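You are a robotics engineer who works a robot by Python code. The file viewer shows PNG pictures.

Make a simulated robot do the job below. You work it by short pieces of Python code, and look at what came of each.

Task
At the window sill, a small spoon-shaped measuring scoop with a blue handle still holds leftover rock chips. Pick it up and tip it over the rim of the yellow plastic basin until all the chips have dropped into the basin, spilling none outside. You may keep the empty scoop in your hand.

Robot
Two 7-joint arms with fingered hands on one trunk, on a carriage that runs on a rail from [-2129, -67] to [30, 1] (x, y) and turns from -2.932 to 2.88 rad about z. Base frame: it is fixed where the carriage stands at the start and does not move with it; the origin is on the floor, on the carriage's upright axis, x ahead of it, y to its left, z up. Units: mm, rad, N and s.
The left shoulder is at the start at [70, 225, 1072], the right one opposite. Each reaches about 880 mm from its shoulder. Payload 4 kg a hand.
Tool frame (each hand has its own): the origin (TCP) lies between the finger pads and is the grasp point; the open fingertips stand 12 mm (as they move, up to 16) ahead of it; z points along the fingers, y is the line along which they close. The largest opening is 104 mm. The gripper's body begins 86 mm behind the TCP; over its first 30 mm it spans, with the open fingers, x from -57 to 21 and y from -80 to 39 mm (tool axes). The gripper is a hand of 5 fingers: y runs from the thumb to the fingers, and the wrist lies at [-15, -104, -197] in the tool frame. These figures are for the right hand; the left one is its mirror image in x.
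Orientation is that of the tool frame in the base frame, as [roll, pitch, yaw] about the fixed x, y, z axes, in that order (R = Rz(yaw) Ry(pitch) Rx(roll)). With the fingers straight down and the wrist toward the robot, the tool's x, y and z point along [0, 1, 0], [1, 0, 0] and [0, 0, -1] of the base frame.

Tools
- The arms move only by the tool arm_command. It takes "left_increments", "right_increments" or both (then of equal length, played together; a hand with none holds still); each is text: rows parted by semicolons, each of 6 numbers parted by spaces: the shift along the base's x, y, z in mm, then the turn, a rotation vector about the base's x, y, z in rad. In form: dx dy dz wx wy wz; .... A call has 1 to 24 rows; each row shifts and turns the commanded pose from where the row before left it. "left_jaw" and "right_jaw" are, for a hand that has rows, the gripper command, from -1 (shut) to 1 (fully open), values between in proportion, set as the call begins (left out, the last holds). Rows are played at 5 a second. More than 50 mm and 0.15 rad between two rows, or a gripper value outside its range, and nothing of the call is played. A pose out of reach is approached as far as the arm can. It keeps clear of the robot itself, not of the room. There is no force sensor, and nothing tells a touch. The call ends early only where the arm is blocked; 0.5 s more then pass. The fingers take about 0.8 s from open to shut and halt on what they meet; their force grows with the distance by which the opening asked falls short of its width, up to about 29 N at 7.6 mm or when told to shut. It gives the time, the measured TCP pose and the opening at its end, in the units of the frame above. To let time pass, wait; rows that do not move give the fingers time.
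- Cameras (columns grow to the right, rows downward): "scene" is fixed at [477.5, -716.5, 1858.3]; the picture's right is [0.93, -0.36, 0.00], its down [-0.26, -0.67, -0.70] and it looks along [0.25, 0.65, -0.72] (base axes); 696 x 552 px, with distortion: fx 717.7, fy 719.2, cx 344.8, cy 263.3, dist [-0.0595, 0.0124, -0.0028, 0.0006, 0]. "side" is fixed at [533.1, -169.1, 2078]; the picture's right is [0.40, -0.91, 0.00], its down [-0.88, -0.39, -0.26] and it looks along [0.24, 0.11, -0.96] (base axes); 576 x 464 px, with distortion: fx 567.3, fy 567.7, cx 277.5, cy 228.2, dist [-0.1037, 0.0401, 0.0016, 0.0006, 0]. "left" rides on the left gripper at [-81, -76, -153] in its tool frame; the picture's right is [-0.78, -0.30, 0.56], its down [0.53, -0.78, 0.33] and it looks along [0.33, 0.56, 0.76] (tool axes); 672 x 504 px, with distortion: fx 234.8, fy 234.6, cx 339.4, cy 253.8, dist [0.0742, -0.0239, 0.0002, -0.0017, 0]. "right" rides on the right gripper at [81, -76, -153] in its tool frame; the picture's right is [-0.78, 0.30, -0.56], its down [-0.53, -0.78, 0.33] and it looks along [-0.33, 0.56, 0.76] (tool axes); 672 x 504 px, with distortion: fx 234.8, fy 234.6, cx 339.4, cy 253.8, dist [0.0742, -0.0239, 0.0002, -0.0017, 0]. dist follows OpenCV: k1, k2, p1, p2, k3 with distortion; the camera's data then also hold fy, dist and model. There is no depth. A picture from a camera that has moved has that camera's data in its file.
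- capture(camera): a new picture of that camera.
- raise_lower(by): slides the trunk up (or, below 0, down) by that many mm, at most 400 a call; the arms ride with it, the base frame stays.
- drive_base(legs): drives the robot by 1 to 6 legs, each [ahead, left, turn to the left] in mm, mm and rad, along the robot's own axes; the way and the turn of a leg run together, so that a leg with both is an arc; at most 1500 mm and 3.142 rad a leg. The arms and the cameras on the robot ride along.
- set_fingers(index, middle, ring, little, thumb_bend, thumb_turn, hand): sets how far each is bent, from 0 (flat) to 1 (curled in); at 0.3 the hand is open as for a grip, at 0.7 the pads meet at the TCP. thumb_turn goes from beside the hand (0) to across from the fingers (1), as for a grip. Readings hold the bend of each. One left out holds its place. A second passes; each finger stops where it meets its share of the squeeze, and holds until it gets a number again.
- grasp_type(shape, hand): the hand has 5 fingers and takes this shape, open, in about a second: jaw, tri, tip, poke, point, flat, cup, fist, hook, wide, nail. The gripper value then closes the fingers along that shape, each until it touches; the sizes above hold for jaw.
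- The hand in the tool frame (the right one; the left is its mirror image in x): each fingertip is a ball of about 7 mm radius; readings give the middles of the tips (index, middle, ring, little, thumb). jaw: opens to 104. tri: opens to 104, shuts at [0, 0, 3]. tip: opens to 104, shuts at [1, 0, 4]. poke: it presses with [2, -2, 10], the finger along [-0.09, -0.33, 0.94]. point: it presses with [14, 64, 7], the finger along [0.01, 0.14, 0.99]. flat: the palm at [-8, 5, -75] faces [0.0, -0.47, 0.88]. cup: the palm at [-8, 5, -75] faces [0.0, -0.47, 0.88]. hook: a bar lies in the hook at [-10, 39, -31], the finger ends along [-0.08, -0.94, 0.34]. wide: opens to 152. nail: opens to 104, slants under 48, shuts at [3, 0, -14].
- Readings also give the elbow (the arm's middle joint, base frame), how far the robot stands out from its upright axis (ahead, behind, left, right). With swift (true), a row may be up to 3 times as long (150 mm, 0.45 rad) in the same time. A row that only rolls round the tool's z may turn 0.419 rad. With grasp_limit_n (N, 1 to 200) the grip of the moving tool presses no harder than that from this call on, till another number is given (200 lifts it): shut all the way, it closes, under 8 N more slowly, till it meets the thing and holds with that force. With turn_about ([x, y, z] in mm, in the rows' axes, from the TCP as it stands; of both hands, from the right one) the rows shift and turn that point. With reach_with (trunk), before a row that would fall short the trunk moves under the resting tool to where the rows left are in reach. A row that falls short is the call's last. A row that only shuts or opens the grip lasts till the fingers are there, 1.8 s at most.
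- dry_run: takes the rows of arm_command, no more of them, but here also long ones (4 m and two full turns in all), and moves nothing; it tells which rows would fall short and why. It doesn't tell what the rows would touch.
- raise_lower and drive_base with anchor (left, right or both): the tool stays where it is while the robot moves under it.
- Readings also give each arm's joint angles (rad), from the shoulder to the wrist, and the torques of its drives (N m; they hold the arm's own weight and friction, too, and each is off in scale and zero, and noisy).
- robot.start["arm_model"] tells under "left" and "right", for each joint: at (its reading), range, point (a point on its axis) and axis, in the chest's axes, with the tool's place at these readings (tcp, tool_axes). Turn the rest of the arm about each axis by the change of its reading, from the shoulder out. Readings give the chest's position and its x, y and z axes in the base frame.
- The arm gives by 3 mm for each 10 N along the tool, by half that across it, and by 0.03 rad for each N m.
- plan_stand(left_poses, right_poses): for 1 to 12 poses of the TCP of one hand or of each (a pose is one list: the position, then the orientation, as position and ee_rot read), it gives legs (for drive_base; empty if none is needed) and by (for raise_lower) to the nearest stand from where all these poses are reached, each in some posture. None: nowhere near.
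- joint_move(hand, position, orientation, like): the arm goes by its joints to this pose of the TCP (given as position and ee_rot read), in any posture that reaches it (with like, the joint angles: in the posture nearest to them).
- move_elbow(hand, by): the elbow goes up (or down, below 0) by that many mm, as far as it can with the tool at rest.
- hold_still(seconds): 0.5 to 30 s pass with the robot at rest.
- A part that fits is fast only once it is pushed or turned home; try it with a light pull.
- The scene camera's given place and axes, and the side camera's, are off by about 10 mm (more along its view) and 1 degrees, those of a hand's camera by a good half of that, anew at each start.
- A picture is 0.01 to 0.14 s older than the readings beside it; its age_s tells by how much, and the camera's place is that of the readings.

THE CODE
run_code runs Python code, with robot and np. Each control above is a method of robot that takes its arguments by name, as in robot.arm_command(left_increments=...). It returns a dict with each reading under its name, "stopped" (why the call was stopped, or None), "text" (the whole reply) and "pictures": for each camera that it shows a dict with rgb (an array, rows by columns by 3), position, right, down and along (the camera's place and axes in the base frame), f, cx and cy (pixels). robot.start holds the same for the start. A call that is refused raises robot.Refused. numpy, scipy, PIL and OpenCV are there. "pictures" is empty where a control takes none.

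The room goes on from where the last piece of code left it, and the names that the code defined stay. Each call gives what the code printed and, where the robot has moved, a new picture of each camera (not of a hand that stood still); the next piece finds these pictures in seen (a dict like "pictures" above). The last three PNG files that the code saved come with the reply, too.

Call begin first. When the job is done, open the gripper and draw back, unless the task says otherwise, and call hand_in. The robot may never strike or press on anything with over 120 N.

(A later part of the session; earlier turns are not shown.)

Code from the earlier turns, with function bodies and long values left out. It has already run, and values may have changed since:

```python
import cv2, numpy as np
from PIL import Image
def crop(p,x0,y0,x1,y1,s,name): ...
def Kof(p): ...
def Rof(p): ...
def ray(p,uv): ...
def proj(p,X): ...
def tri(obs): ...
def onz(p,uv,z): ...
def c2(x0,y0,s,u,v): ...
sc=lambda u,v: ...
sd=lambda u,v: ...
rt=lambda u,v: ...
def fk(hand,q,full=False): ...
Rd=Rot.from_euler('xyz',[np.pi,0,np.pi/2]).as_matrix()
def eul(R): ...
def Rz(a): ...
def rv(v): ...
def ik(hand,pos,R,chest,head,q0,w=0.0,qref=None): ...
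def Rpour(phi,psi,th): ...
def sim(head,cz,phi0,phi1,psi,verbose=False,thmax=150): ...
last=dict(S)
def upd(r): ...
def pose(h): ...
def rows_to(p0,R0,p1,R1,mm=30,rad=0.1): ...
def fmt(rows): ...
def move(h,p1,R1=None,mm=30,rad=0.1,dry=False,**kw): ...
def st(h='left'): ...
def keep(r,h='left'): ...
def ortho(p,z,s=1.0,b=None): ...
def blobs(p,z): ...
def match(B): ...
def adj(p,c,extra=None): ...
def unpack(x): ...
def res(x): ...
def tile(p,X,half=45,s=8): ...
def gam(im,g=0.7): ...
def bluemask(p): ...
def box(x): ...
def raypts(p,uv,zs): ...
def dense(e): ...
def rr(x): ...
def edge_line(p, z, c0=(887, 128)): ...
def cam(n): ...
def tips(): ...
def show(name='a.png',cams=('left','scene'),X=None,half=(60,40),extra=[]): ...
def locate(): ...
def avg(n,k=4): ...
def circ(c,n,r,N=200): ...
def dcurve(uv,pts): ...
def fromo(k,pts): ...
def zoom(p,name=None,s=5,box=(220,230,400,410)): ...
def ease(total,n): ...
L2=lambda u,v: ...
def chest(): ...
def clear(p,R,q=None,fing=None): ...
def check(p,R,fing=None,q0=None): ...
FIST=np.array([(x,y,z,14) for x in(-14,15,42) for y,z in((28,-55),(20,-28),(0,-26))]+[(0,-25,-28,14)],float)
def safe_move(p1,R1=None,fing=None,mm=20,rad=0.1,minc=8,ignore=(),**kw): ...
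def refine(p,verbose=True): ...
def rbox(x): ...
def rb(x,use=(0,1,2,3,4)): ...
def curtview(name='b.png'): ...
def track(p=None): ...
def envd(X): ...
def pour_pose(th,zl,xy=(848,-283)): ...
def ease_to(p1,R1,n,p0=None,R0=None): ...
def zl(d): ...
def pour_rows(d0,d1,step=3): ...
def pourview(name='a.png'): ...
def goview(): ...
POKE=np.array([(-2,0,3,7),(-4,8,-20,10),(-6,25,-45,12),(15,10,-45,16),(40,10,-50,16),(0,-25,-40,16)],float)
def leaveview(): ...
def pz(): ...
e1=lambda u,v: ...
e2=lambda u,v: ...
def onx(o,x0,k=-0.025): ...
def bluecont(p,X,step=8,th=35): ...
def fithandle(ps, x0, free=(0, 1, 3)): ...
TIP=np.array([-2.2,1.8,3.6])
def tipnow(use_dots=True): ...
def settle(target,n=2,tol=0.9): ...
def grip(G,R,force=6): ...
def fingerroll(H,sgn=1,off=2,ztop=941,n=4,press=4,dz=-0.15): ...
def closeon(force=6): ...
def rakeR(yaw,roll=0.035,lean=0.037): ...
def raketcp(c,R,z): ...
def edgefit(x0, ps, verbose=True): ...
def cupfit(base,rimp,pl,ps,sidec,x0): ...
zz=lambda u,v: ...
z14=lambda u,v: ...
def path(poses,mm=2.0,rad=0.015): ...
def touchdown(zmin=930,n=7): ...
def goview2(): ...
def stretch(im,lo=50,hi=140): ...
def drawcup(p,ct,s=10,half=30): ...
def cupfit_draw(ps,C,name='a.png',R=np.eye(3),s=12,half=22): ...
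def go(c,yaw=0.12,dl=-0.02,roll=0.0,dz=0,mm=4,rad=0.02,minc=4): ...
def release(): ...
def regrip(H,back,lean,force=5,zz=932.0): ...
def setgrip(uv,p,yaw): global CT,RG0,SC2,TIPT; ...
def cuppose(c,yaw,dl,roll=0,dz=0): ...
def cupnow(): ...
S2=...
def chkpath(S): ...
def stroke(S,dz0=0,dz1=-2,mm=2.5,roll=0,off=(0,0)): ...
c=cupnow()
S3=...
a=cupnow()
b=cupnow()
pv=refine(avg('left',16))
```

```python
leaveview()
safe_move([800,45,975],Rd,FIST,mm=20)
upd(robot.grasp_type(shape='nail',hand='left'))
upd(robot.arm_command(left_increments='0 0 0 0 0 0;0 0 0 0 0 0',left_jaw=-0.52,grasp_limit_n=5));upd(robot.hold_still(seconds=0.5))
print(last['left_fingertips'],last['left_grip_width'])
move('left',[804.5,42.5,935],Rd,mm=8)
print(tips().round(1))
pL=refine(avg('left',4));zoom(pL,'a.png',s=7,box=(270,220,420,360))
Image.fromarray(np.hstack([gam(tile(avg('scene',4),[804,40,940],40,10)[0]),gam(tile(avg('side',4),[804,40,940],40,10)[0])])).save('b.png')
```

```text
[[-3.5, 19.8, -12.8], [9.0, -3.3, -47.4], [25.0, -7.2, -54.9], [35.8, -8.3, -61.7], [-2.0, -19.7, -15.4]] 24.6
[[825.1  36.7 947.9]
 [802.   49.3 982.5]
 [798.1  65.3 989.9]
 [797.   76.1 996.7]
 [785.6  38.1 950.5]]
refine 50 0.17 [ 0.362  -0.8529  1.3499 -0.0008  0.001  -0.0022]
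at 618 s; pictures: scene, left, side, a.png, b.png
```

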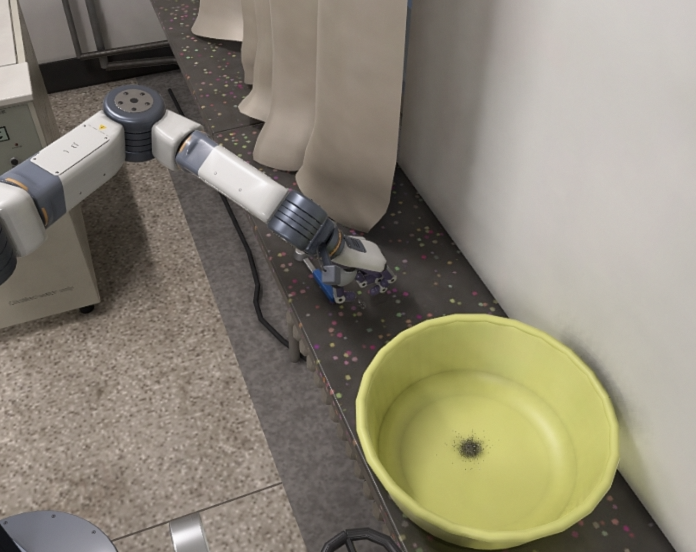

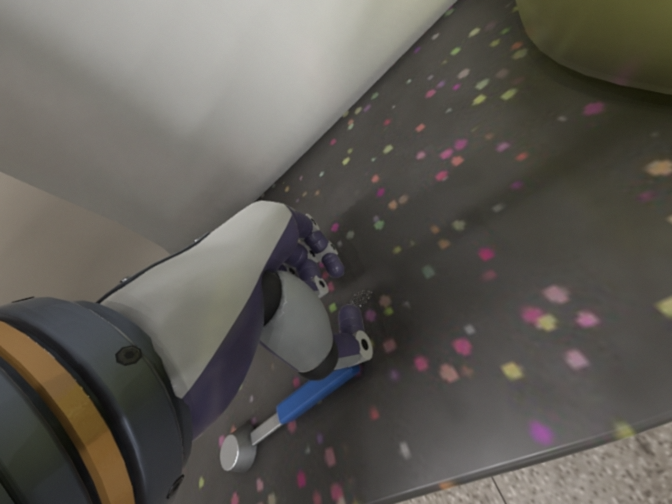

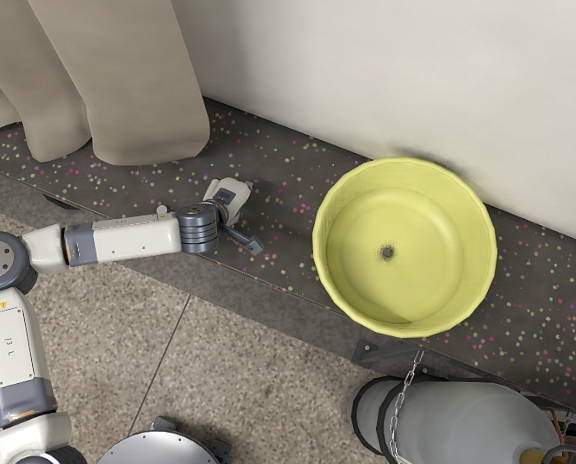

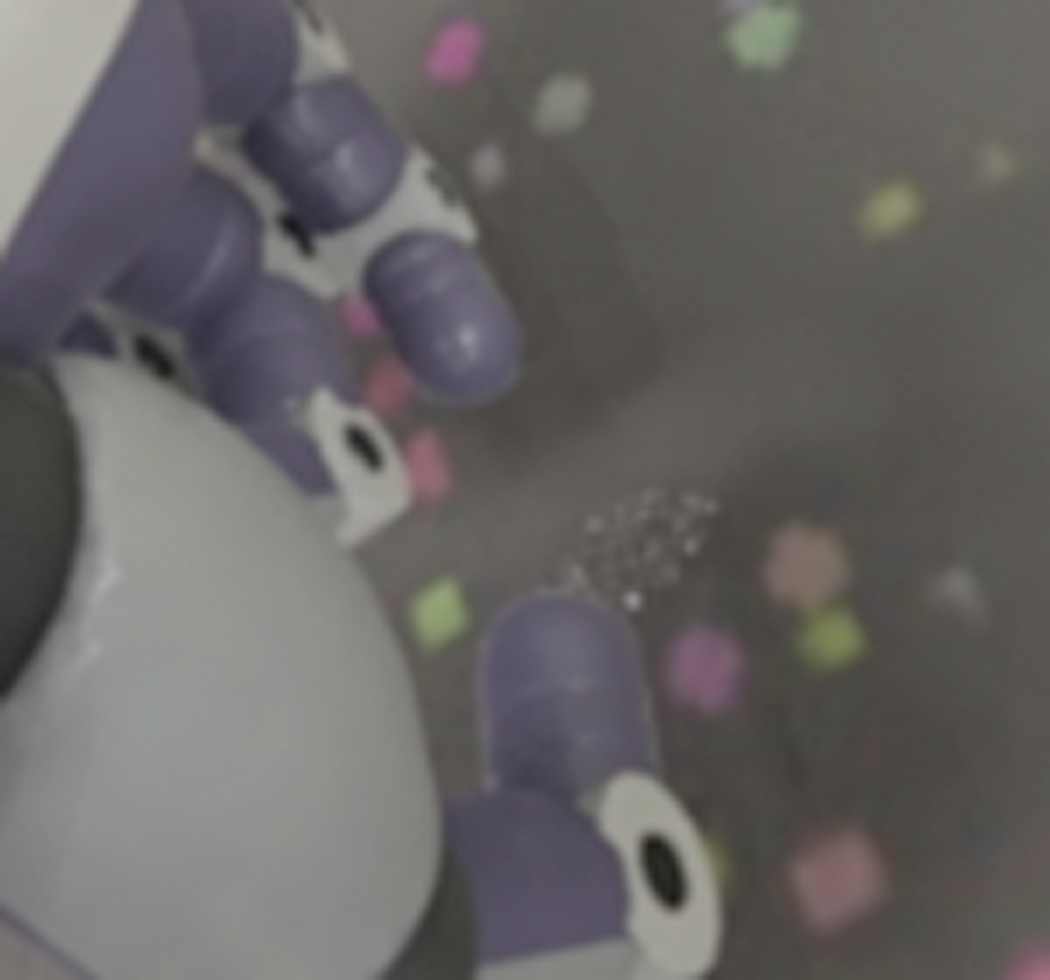

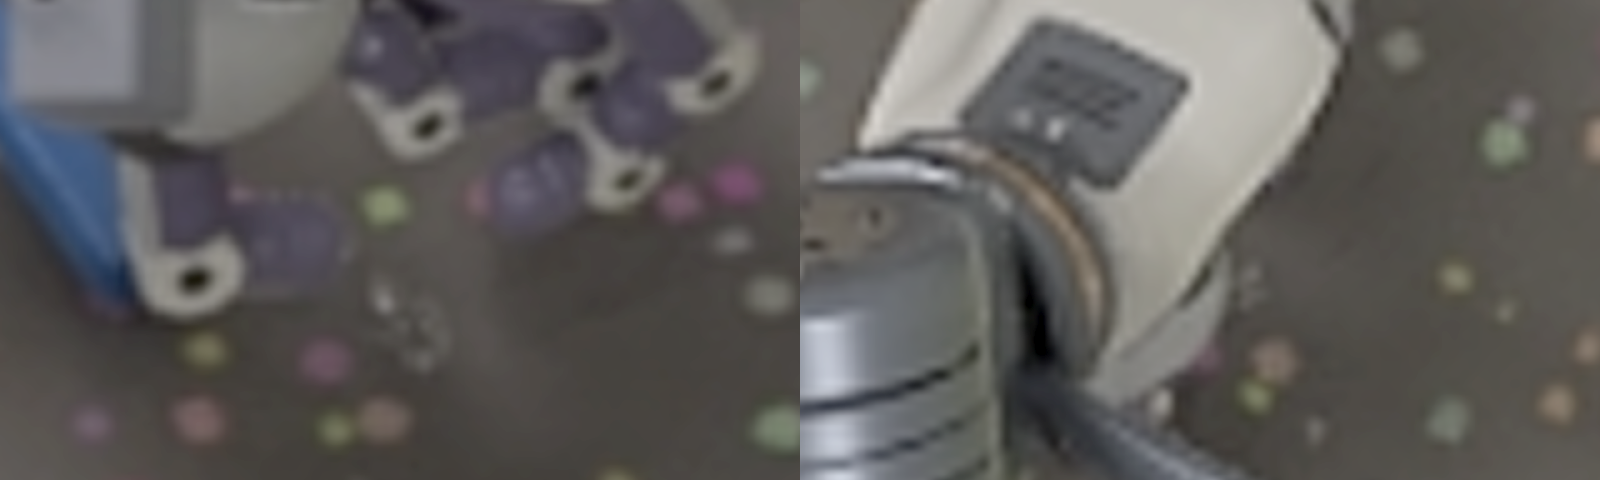

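```python
Rn=Rz(0.35)@rv([0,-0.03,0])@Rd
c=np.array([804.5,40.5,0]);mid=np.array([-2.5,0,-14])
def nailpose(z): return c+[0,0,z]-Rn@mid
move('left',nailpose(945),Rn,mm=8,rad=0.06);move('left',nailpose(932),Rn,mm=4)
locate();print(tips()[[0,4]].round(1))
T0=np.array(last['left_joint torques'])
for k in range(10):
    upd(robot.arm_command(left_increments=fmt([np.r_[0,0,-0.5,0,0,0]]*2)));dT=np.array(last['left_joint torques'])-T0;print(last['left_position'],tips()[[0,4],2].round(1),dT.round(1))
    if dT[0]+dT[2]<-4 or tips()[[0,4],2].mean()<926.5: break
a=zoom(avg('left',3),s=6,box=(280,230,410,370))
upd(robot.arm_command(left_increments='0 0 0 0 0 0',left_jaw=-1,grasp_limit_n=5));upd(robot.hold_still(seconds=0.5))
print(tips()[[0,4]].round(1),last['left_grip_width'])
b=zoom(avg('left',3),s=6,box=(280,230,410,370))
Image.fromarray(np.hstack([a,b])).save('a.png')
upd(robot.arm_command(left_increments=fmt([np.r_[0,0,5,0,0,0]]*5)))
pL=refine(avg('left',6));zoom(pL,'b.png',s=8,box=(290,240,410,350))
```

```text
n 49 rms 0.22 tcp by dots [805.6811  42.6124 920.289 ] reading [804.5  42.1 919.3] drot [-0.0001  0.0007 -0.0017]
[[823.8  45.4 932.9]
 [786.1  33.2 933.9]]
[803.3, 41.5, 917.8] [931.4 932.4] [-0.   0.2 -0.3 -0.1 -0.1  0.1  0. ]
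[803.4, 41.2, 915.9] [929.5 930.5] [-0.1  0.2  0.  -0.1 -0.1  0.1  0. ]
[803.4, 41.2, 915.9] [929.5 930.5] [ 0.4  0.7  0.2  0.1  0.  -0.  -0. ]
[805.6, 42.6, 915.5] [929.1 930.1] [ 0.1  0.4  0.1  0.2 -0.  -0.  -0. ]
[803.8, 40.8, 914.0] [927.6 928.6] [-0.1  0.2 -0.2 -0.2 -0.   0.1  0. ]
[803.8, 41.3, 913.6] [927.2 928.2] [-0.1  0.7 -0.3  0.   0.1 -0.  -0.1]
[804.0, 41.0, 913.1] [928.5 927.7] [-1.   1.4 -1.2  0.3  0.3  0.1 -0. ]
[804.3, 42.3, 912.8] [927.5 928. ] [-0.8 -0.1 -1.4  0.8  0.6  0.1 -0.1]
[804.0, 42.5, 912.8] [927.5 926.9] [-2.   0.8 -2.4 -0.1  0.7 -0.  -0.1]
[[809.7  38.5 926.2]
 [788.6  33.7 927.8]] 6.4
refine 53 0.22 [ 0.7246  0.145   0.9138 -0.0005 -0.0008  0.0002]
at 630 s; pictures: scene, left, side, a.png, b.png
```

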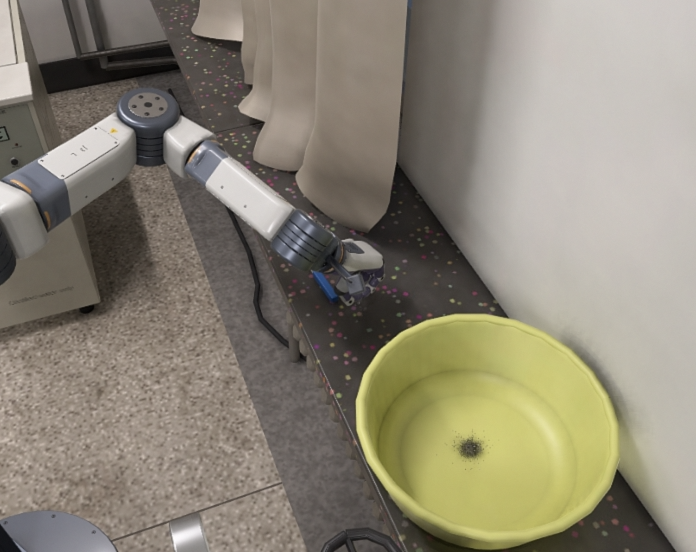

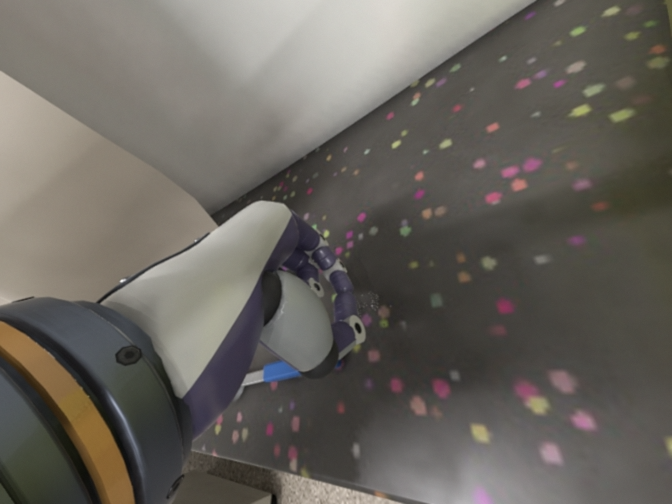

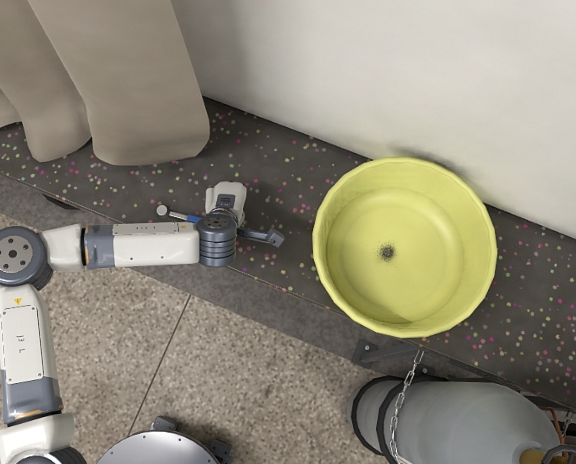

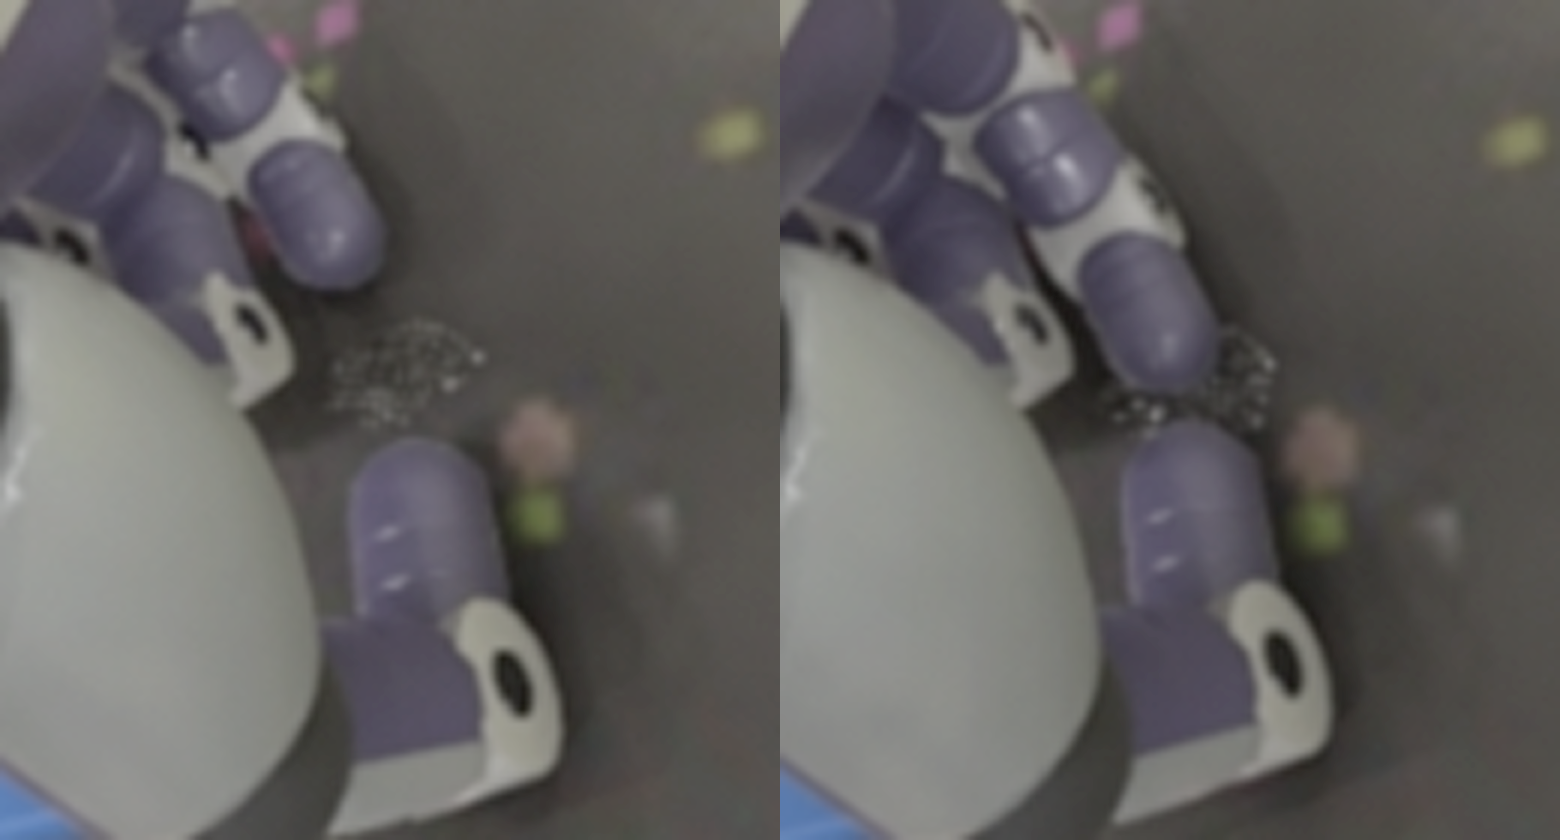

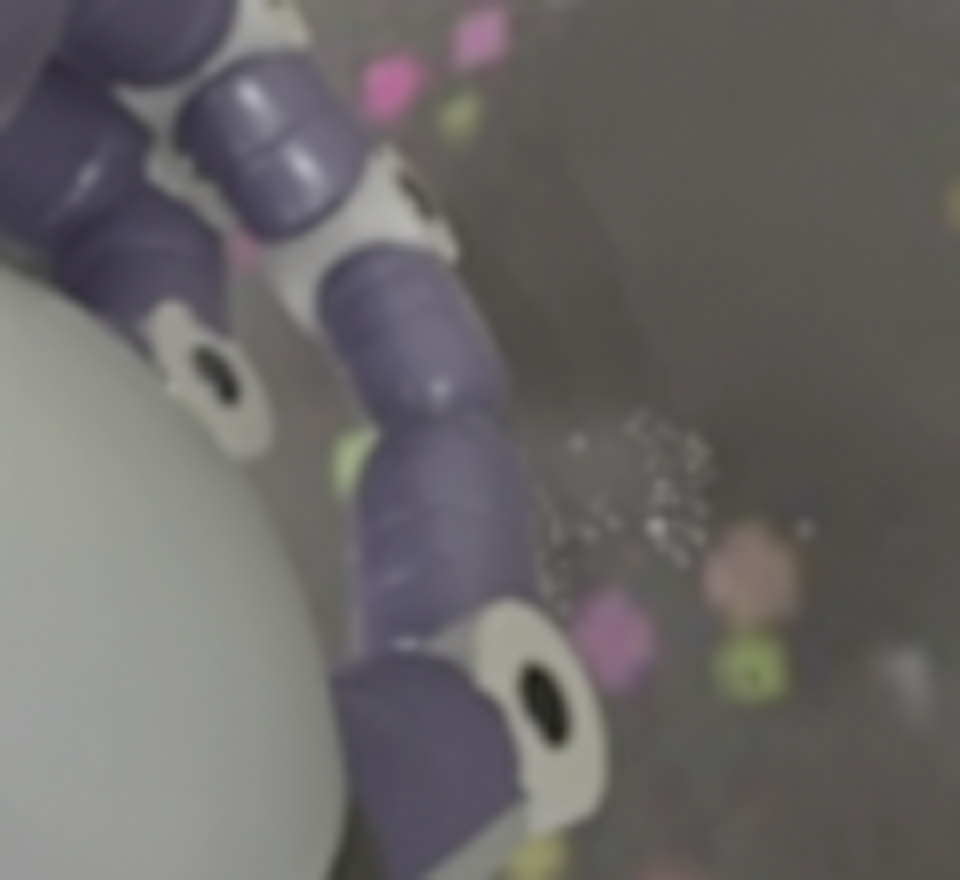

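```python
move('left',pose('left')[0]+[0,0,25],Rd,mm=10,rad=0.08)
upd(robot.grasp_type(shape='poke',hand='left'));print(last['left_fingertips'])
def viewat(c,k=10,z=942,off=(55,45),yaw=0,fing=None):
    R=Rz(yaw)@Rd;o=Rz(yaw)@[off[0],off[1],0]
    p0,R0=pose('left');safe_move([c[0]+o[0],c[1]+o[1],max(z,min(p0[2],960))],R,POKE if fing is None else fing,mm=20);safe_move([c[0]+o[0],c[1]+o[1],z],R,POKE if fing is None else fing,mm=10)
    return refine(avg('left',k))
pv=viewat([804,40])
BX=(760,850,-10,90)
Image.fromarray(stretch(ortho(pv,920.7,10,BX),20,130)).save('a.png')
```

```text
[[-0.4, 5.3, 3.3], [9.2, -4.5, -43.4], [25.3, -7.4, -49.2], [38.1, -9.2, -54.0], [-13.3, 1.0, -39.4]]
Traceback (most recent call last):
  File "code121", line 7, in <module>
    pv=viewat([804,40])
  File "code121", line 5, in viewat
    p0,R0=pose('left');safe_move([c[0]+o[0],c[1]+o[1],max(z,min(p0[2],960))],R,POKE if fing is None else fing,mm=20);safe_move([c[0]+o[0],c[1]+o[1],z],R,POKE if fing is None else fing,mm=10)
                       ~~~~~~~~~^^^^^^^^^^^^^^^^^^^^^^^^^^^^^^^^^^^^^^^^^^^^^^^^^^^^^^^^^^^^^^^^^^^^^^^^^^^^^^^^^^^^
  File "code37", line 10, in safe_move
    raise RuntimeError('unsafe %s ik %s'%(worst,em))
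RuntimeError: unsafe {'sill': 30.0, 'wall': 122.0, 'curt': 0.0, 'basin': 108.0, 'cyl': 392.0, 'reg': 472.0} ik 0
at 633 s; pictures: scene, left, side
```

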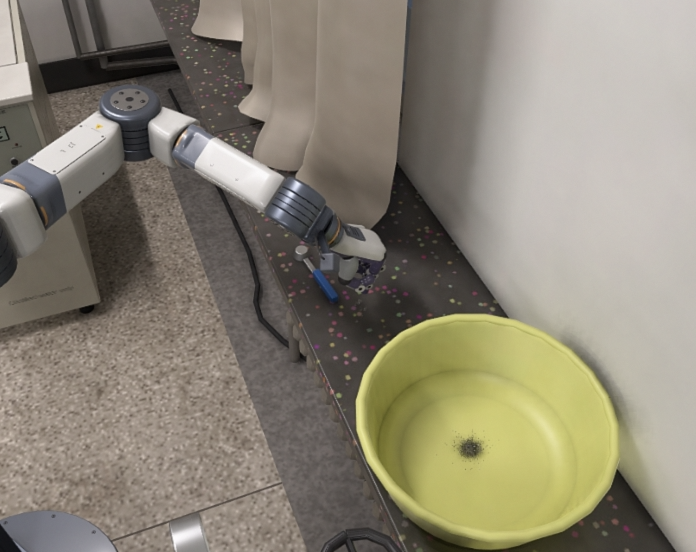

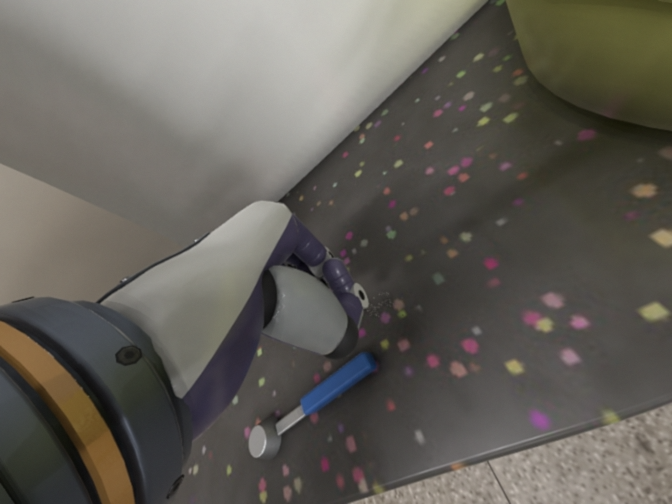

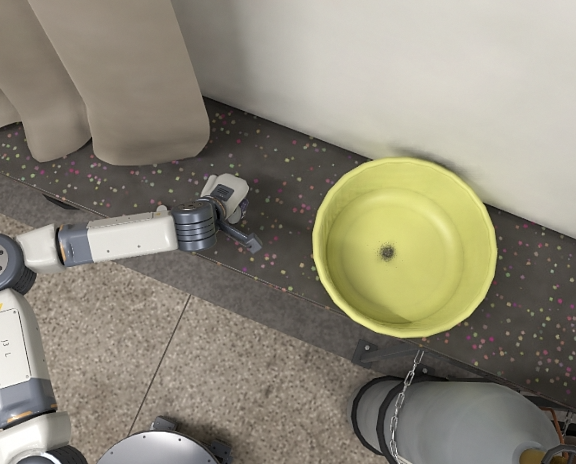

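```python
pv=viewat([804,40],off=(60,20))
BX=(760,850,-10,90)
Image.fromarray(stretch(ortho(pv,920.7,10,BX),20,130)).save('a.png')
```

```text
refine 56 0.27 [ 0.2043 -0.4364  0.2756 -0.0007  0.0004  0.    ]
at 635 s; pictures: scene, left, side, a.png
```

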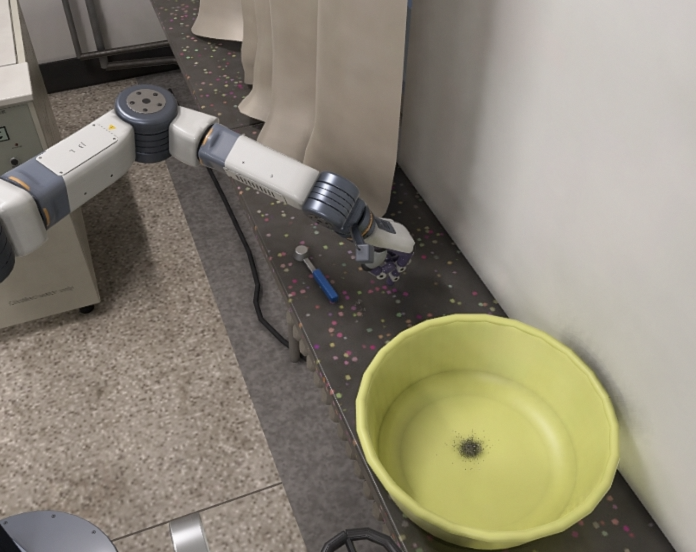

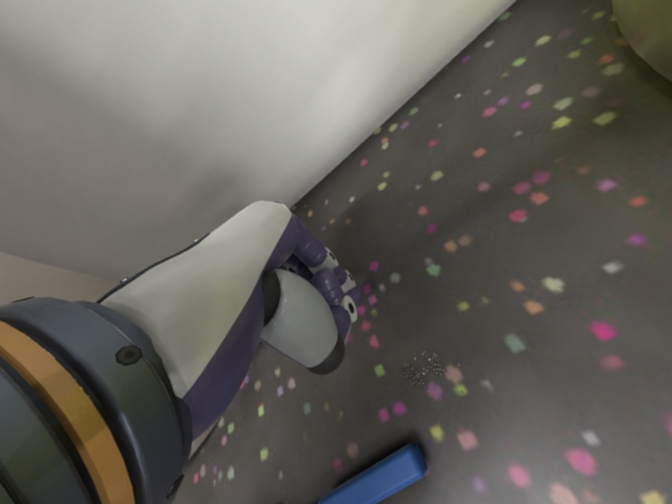

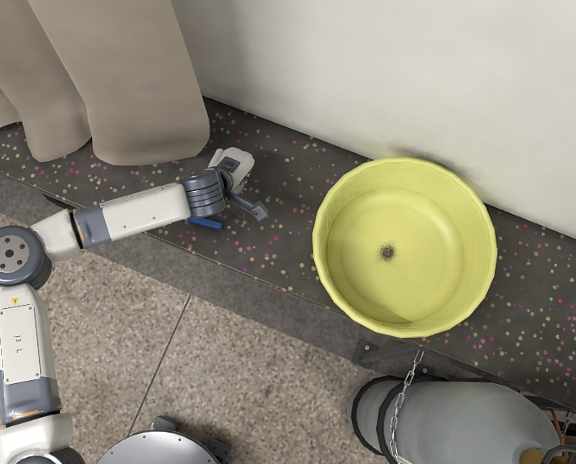

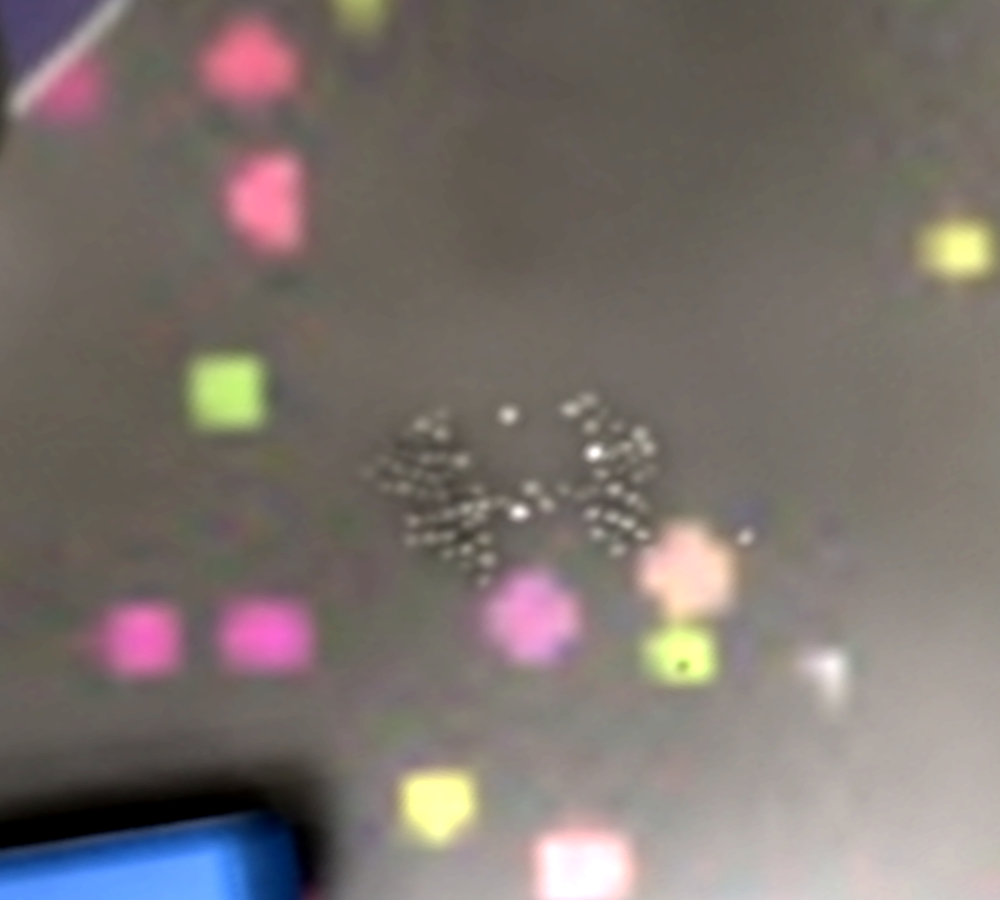

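```python
print(last['left_fingertips'][0]);TP=np.array(last['left_fingertips'][0])
TP=(TP+TIP)/2 if np.linalg.norm(TP-TIP)<2.5 else TP
P=np.array([800,35.]);r0=26
def tipto(X,mm=10,minc=4,R=Rd): safe_move(np.array(X,float)-R@TP,R,POKE,mm=mm,minc=minc)
tipto([P[0]+r0,P[1],940]);tipto([P[0]+r0,P[1],932],mm=4)
def press(h='left',thr=4,n=12,zmin=925):
    T0=np.array(last[h+'_joint torques'])
    for k in range(n):
        upd(robot.arm_command(**{h+'_increments':fmt([np.r_[0,0,-0.5,0,0,0]]*2)}));dT=np.array(last[h+'_joint torques'])-T0;pp,RR=pose(h);t=pp+RR@np.array(last[h+'_fingertips'][0]);print(t.round(1),dT.round(1))
        if abs(dT[0])+abs(dT[2])>thr or t[2]<zmin: break
press()
def play(pts,h='left'):
    d=np.diff(np.array(pts),axis=0);rows=[np.r_[x[0],x[1],x[2] if len(x)>2 else 0,0,0,0] for x in d];out=[]
    for i in range(0,len(rows),24):
        r=upd(robot.arm_command(**{h+'_increments':fmt(rows[i:i+24])}));pp,RR=pose(h);t=pp+RR@np.array(last[h+'_fingertips'][0])
        out.append((np.round(pts[min(i+24,len(rows))][:2],1),t.round(1),np.round(last[h+'_joint torques'][:3],1)))
        if r['stopped']: break
    return out
pts=[];a=0
while True:
    r=r0-1.8*a/(2*np.pi);pts.append(P+r*np.array([np.cos(a),np.sin(a)]));a+=2.5/r
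    if a>3*2*np.pi: break
for o in play(pts): print(*o)
upd(robot.arm_command(left_increments=fmt([np.r_[0,0,4,0,0,0]]*4)))
pv=viewat([804,40],off=(60,20))
Image.fromarray(stretch(ortho(pv,920.7,10,BX),20,130)).save('a.png')
```

```text
[-2.1, 0.6, 3.1]
[825.1  33.2 932.2] [ 0.3 -0.1  0.1  0.1  0.   0.  -0. ]
[824.4  33.7 931.4] [ 0.2  0.4  0.   0.   0.   0.  -0. ]
[824.5  32.2 931.1] [-0.  -0.   0.1  0.1  0.  -0.  -0. ]
[825.   32.5 930. ] [ 0.1  0.1  0.   0.  -0.  -0.   0. ]
[824.3  33.  926.6] [ 0.   0.   0.1  0.1 -0.   0.  -0. ]
[824.3  33.  926.6] [ 0.6  0.4  0.1  0.3  0.1 -0.1 -0.1]
[824.4  33.  926.4] [-0.4 -0.1 -0.8  0.3  0.2 -0.1 -0.1]
[824.5  32.6 928.2] [-1.3  0.2 -1.8  0.4  0.5 -0.5 -0.1]
[823.1  31.  927.5] [-1.2  0.  -1.7  0.9  0.7 -0.4 -0.1]
[823.1  31.  927.5] [-1.7  0.2 -2.4  0.8  0.7 -0.4 -0.1]
[782.4  53.3] [779.   51.6 928.4] [ 1.2 -1.5  5.1]
[800.6  10.4] [800.7   9.1 928.8] [ 3.8 -0.5  5.4]
[814.5  54.1] [816.1  51.6 927.3] [1.6 1.1 4.4]
[778.   27.6] [775.9  28.2 927.6] [ 2.4 -1.8  5.5]
[822.   30.7] [823.2  26.4 926.5] [2.6 2.9 4.9]
[782.3  47.5] [785.3  47.9 927.5] [ 1.5 -0.6  5. ]
[812.3  18.2] [811.2  15.3 929. ] [3.2 1.9 5.4]
[820.5  33. ] [821.3  28.  928.3] [1.9 3.7 4.1]
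refine 53 0.21 [-0.221  -0.0487  1.4492  0.0002 -0.0003 -0.0004]
at 685 s; pictures: scene, side, a.png
```

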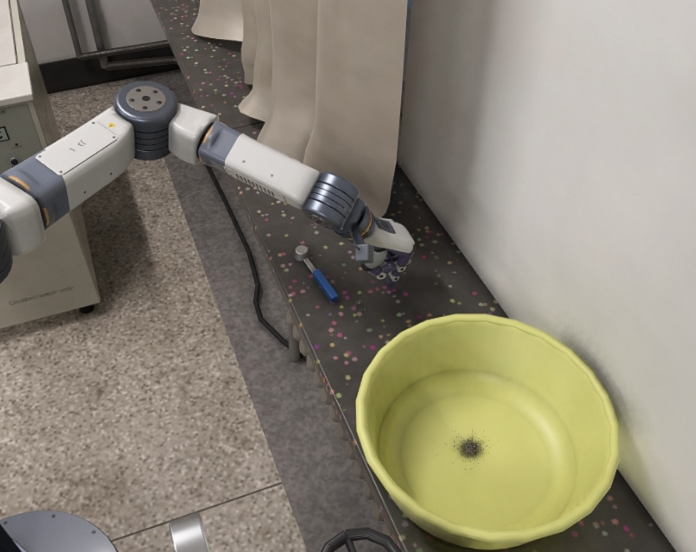

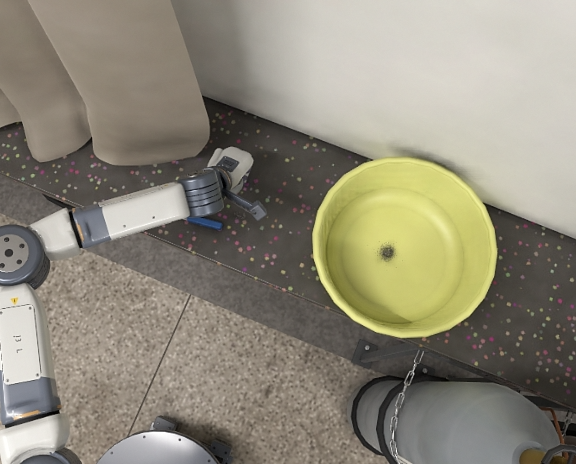

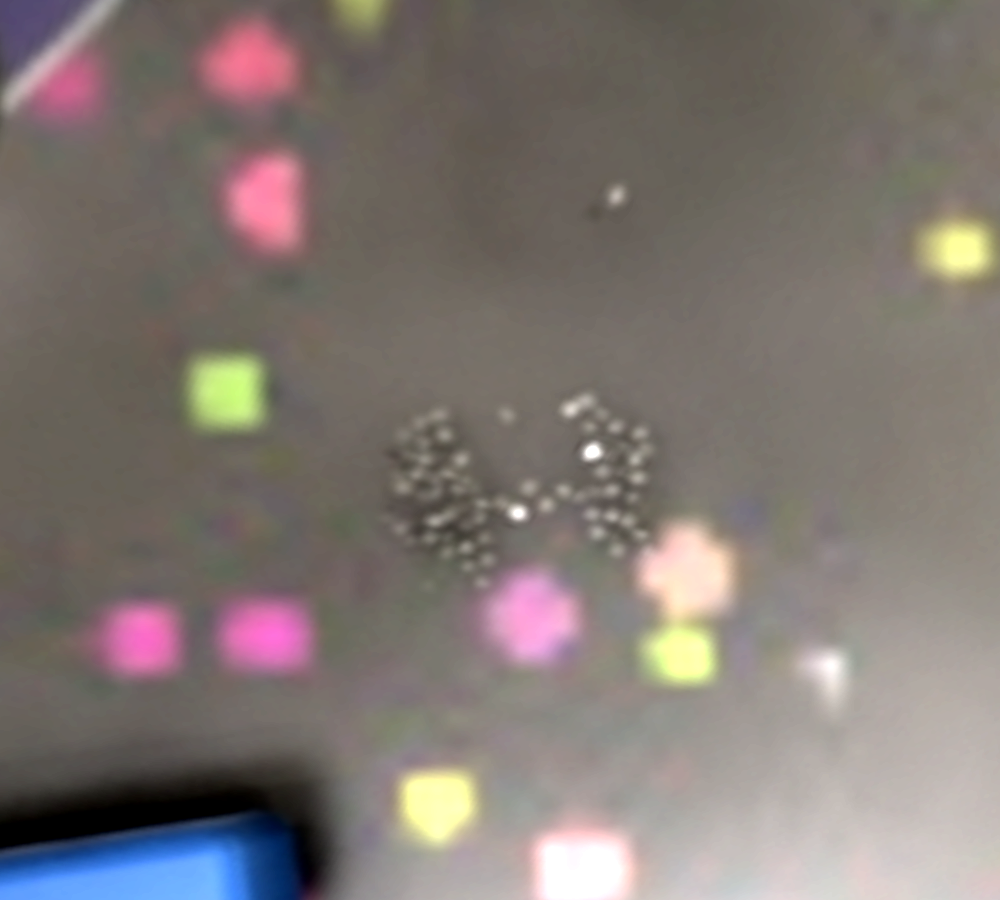

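```python
def line(a,b,step=2.0):
    n=max(1,int(np.ceil(np.linalg.norm(np.array(b,float)-a)/step)));return np.linspace(a,b,n+1)
def push(a,b,R=Rd,step=2.0):
    tipto([a[0],a[1],940],R=R);tipto([a[0],a[1],932],mm=4,R=R)
    t=tips()[0];upd(robot.arm_command(left_increments=fmt([np.r_[(a[0]-t[0])/2,(a[1]-t[1])/2,-1,0,0,0]]*2)))
    press(thr=3.3)
    for o in play(line(a,b,step)): print(*o)
    upd(robot.arm_command(left_increments=fmt([np.r_[0,0,3,0,0,0]]*4)))
push([783,30],[824,30])
pv=viewat([804,40],off=(60,20));A=stretch(ortho(pv,920.7,9,BX),20,130)
push([822,46],[790,46])
pv=viewat([804,40],off=(60,20));B=stretch(ortho(pv,920.7,9,BX),20,130)
Image.fromarray(np.hstack([A,B])).save('a.png')
```

```text
[781.9  30.  928.4] [ 0.1 -0.   0.  -0.2  0.   0.  -0. ]
[782.2  30.3 926.9] [-0.1  0.1 -0.3 -0.1  0.1  0.  -0.1]
[782.3  29.8 926.7] [-0.9 -0.  -1.4  0.2  0.4 -0.3 -0.1]
[781.9  28.1 927.1] [-1.3 -1.2 -1.6  0.2  0.6  0.  -0.1]
[781.5  28.2 927. ] [-1.8  0.5 -2.3 -0.2  0.5 -0.3 -0.1]
[824.  30.] [823.4  27.8 929.5] [3.8 2.2 5.8]
refine 55 0.21 [ 0.1675  0.3279 -0.2624  0.0001 -0.0001  0.0013]
[821.3  47.1 930.6] [ 0.8 -0.7  0.2 -0.3  0.  -0.1 -0. ]
[822.5  47.1 928.4] [ 0.2 -0.9 -0.  -0.4 -0.1 -0.   0.1]
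[821.5  46.9 926.3] [ 0.2  0.1  0.1  0.  -0.1  0.   0. ]
[821.1  46.7 927.1] [-0.4 -1.1 -0.6 -0.1  0.1 -0.   0. ]
[821.8  47.1 927.4] [-0.  -0.5 -0.7  0.1  0.2 -0.3 -0.1]
[823.1  47.9 928.6] [-1.3 -0.7 -1.8  0.3  0.4 -0.3 -0.1]
[822.7  47.1 928.1] [-2.2 -0.2 -2.6  0.3  0.5 -0.6 -0.1]
[790.  46.] [781.4  45.  928.9] [3.9 4.5 7.4]
refine 56 0.35 [ 0.3855  1.0122  0.4643 -0.0017  0.0018  0.0004]
at 714 s; pictures: scene, side, a.png
```

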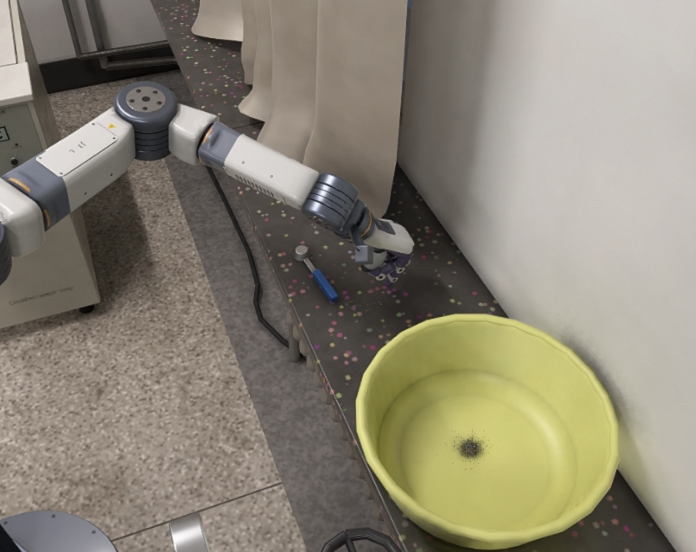

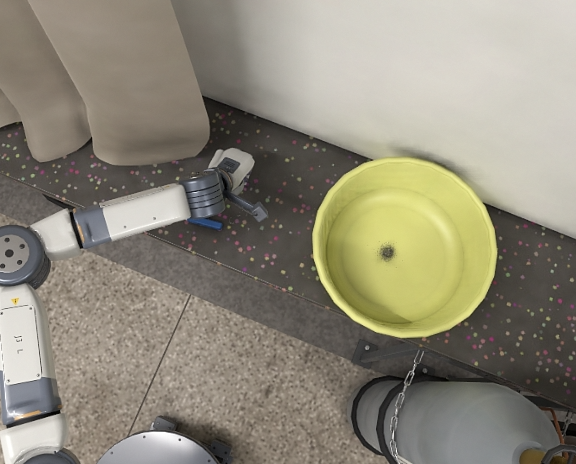

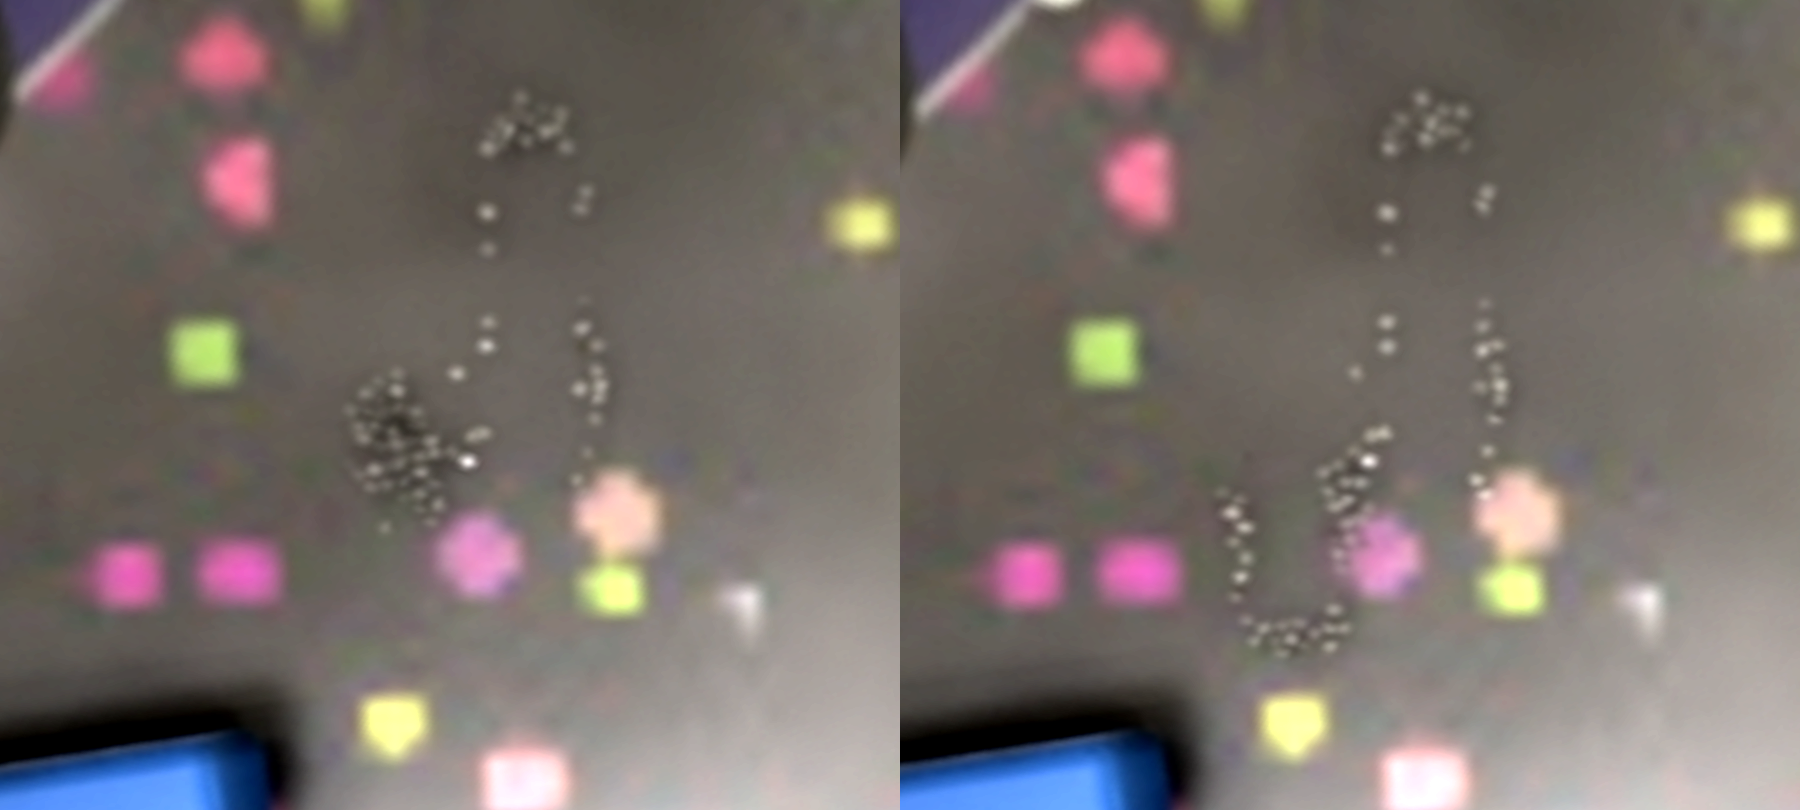

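```python
move('left',[830,60,985],Rd,mm=15)
H=fithandle([refine(avg('left',4)),avg('scene',4)],[758,100,926.8,0.15,74.8,14.6,13.2,0,0,3.3])
def regrip(H,back,lean=0.04,roll=-0.05,force=5,zz=932.0):
    ax=Rz(H[3])@np.array([0,1,0.]);R=rakeR(H[3],roll,lean)
    G=np.array([H[0],H[1],zz])-back*ax
    safe_move(G+[0,0,55],R,POKE,mm=20)
    upd(robot.grasp_type(shape='tri',hand='left'))
    upd(robot.arm_command(left_increments='0 0 0 0 0 0;0 0 0 0 0 0',left_jaw=-0.35,grasp_limit_n=4))
    safe_move(G+[0,0,25],R,mm=15);safe_move(G+[0,0,8],R,mm=6,minc=4);settle(G+[0,0,4],1);settle(G+[0,0,2],1)
    upd(robot.arm_command(left_increments='0 0 0 0 0 0;0 0 0 0 0 0',left_jaw=-0.48,grasp_limit_n=4))
    T0=np.array(last['left_joint torques'])
    for k in range(9):
        upd(robot.arm_command(left_increments=fmt([np.r_[0,0,-0.5,0,0,0]]*2)));dT=np.array(last['left_joint torques'])-T0;print(last['left_position'],dT.round(1))
        if last['left_position'][2]<930.3 or dT[0]+dT[2]<-4.5: break
    closeon(force)
regrip(H,2)
ps=[refine(avg('left',4)),avg('side',4)]
zoom(ps[0],'b.png')
```

```text
refine 64 0.16 [-0.1172  0.3342 -0.3515 -0.0014 -0.0004  0.0003]
handle [757.124  97.68  926.8     0.146  74.8    14.6    13.2     0.      0.      3.3  ] mad 0.59
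n 62 rms 0.16 tcp by dots [755.7912  96.6138 942.1493] reading [755.9  96.5 942. ] drot [-0.0012  0.0001  0.0002]
n 64 rms 0.16 tcp by dots [758.2843  95.0629 934.6091] reading [757.9  95.7 935. ] drot [ 0.001  -0.0006 -0.0014]
[756.4, 96.1, 932.8] [-0.5 -0.4 -0.2 -0.2  0.1 -0.  -0. ]
[756.4, 96.1, 932.7] [-0.4 -0.5 -0.6 -0.1  0.1 -0.  -0. ]
[756.4, 95.2, 933.5] [-1.7 -1.2 -1.8 -0.3  0.2  0.1  0.1]
[756.1, 95.4, 933.2] [-1.7 -0.7 -2.2 -0.1  0.5 -0.2 -0.1]
[756.8, 94.9, 933.3] [-2.4 -1.7 -2.6  0.2  0.5 -0.  -0. ]
grip [754.9, 93.6, 933.7] 5.3 [[-8.2, 8.6, 4.4], [9.0, 9.9, 3.6], [24.4, -4.8, -63.9], [37.2, -6.0, -68.6], [0.5, -14.4, 3.8]]
refine 68 0.14 [ 0.5535 -0.3822  0.6136 -0.0002 -0.0004 -0.0011]
at 733 s; pictures: scene, left, side, b.png
```

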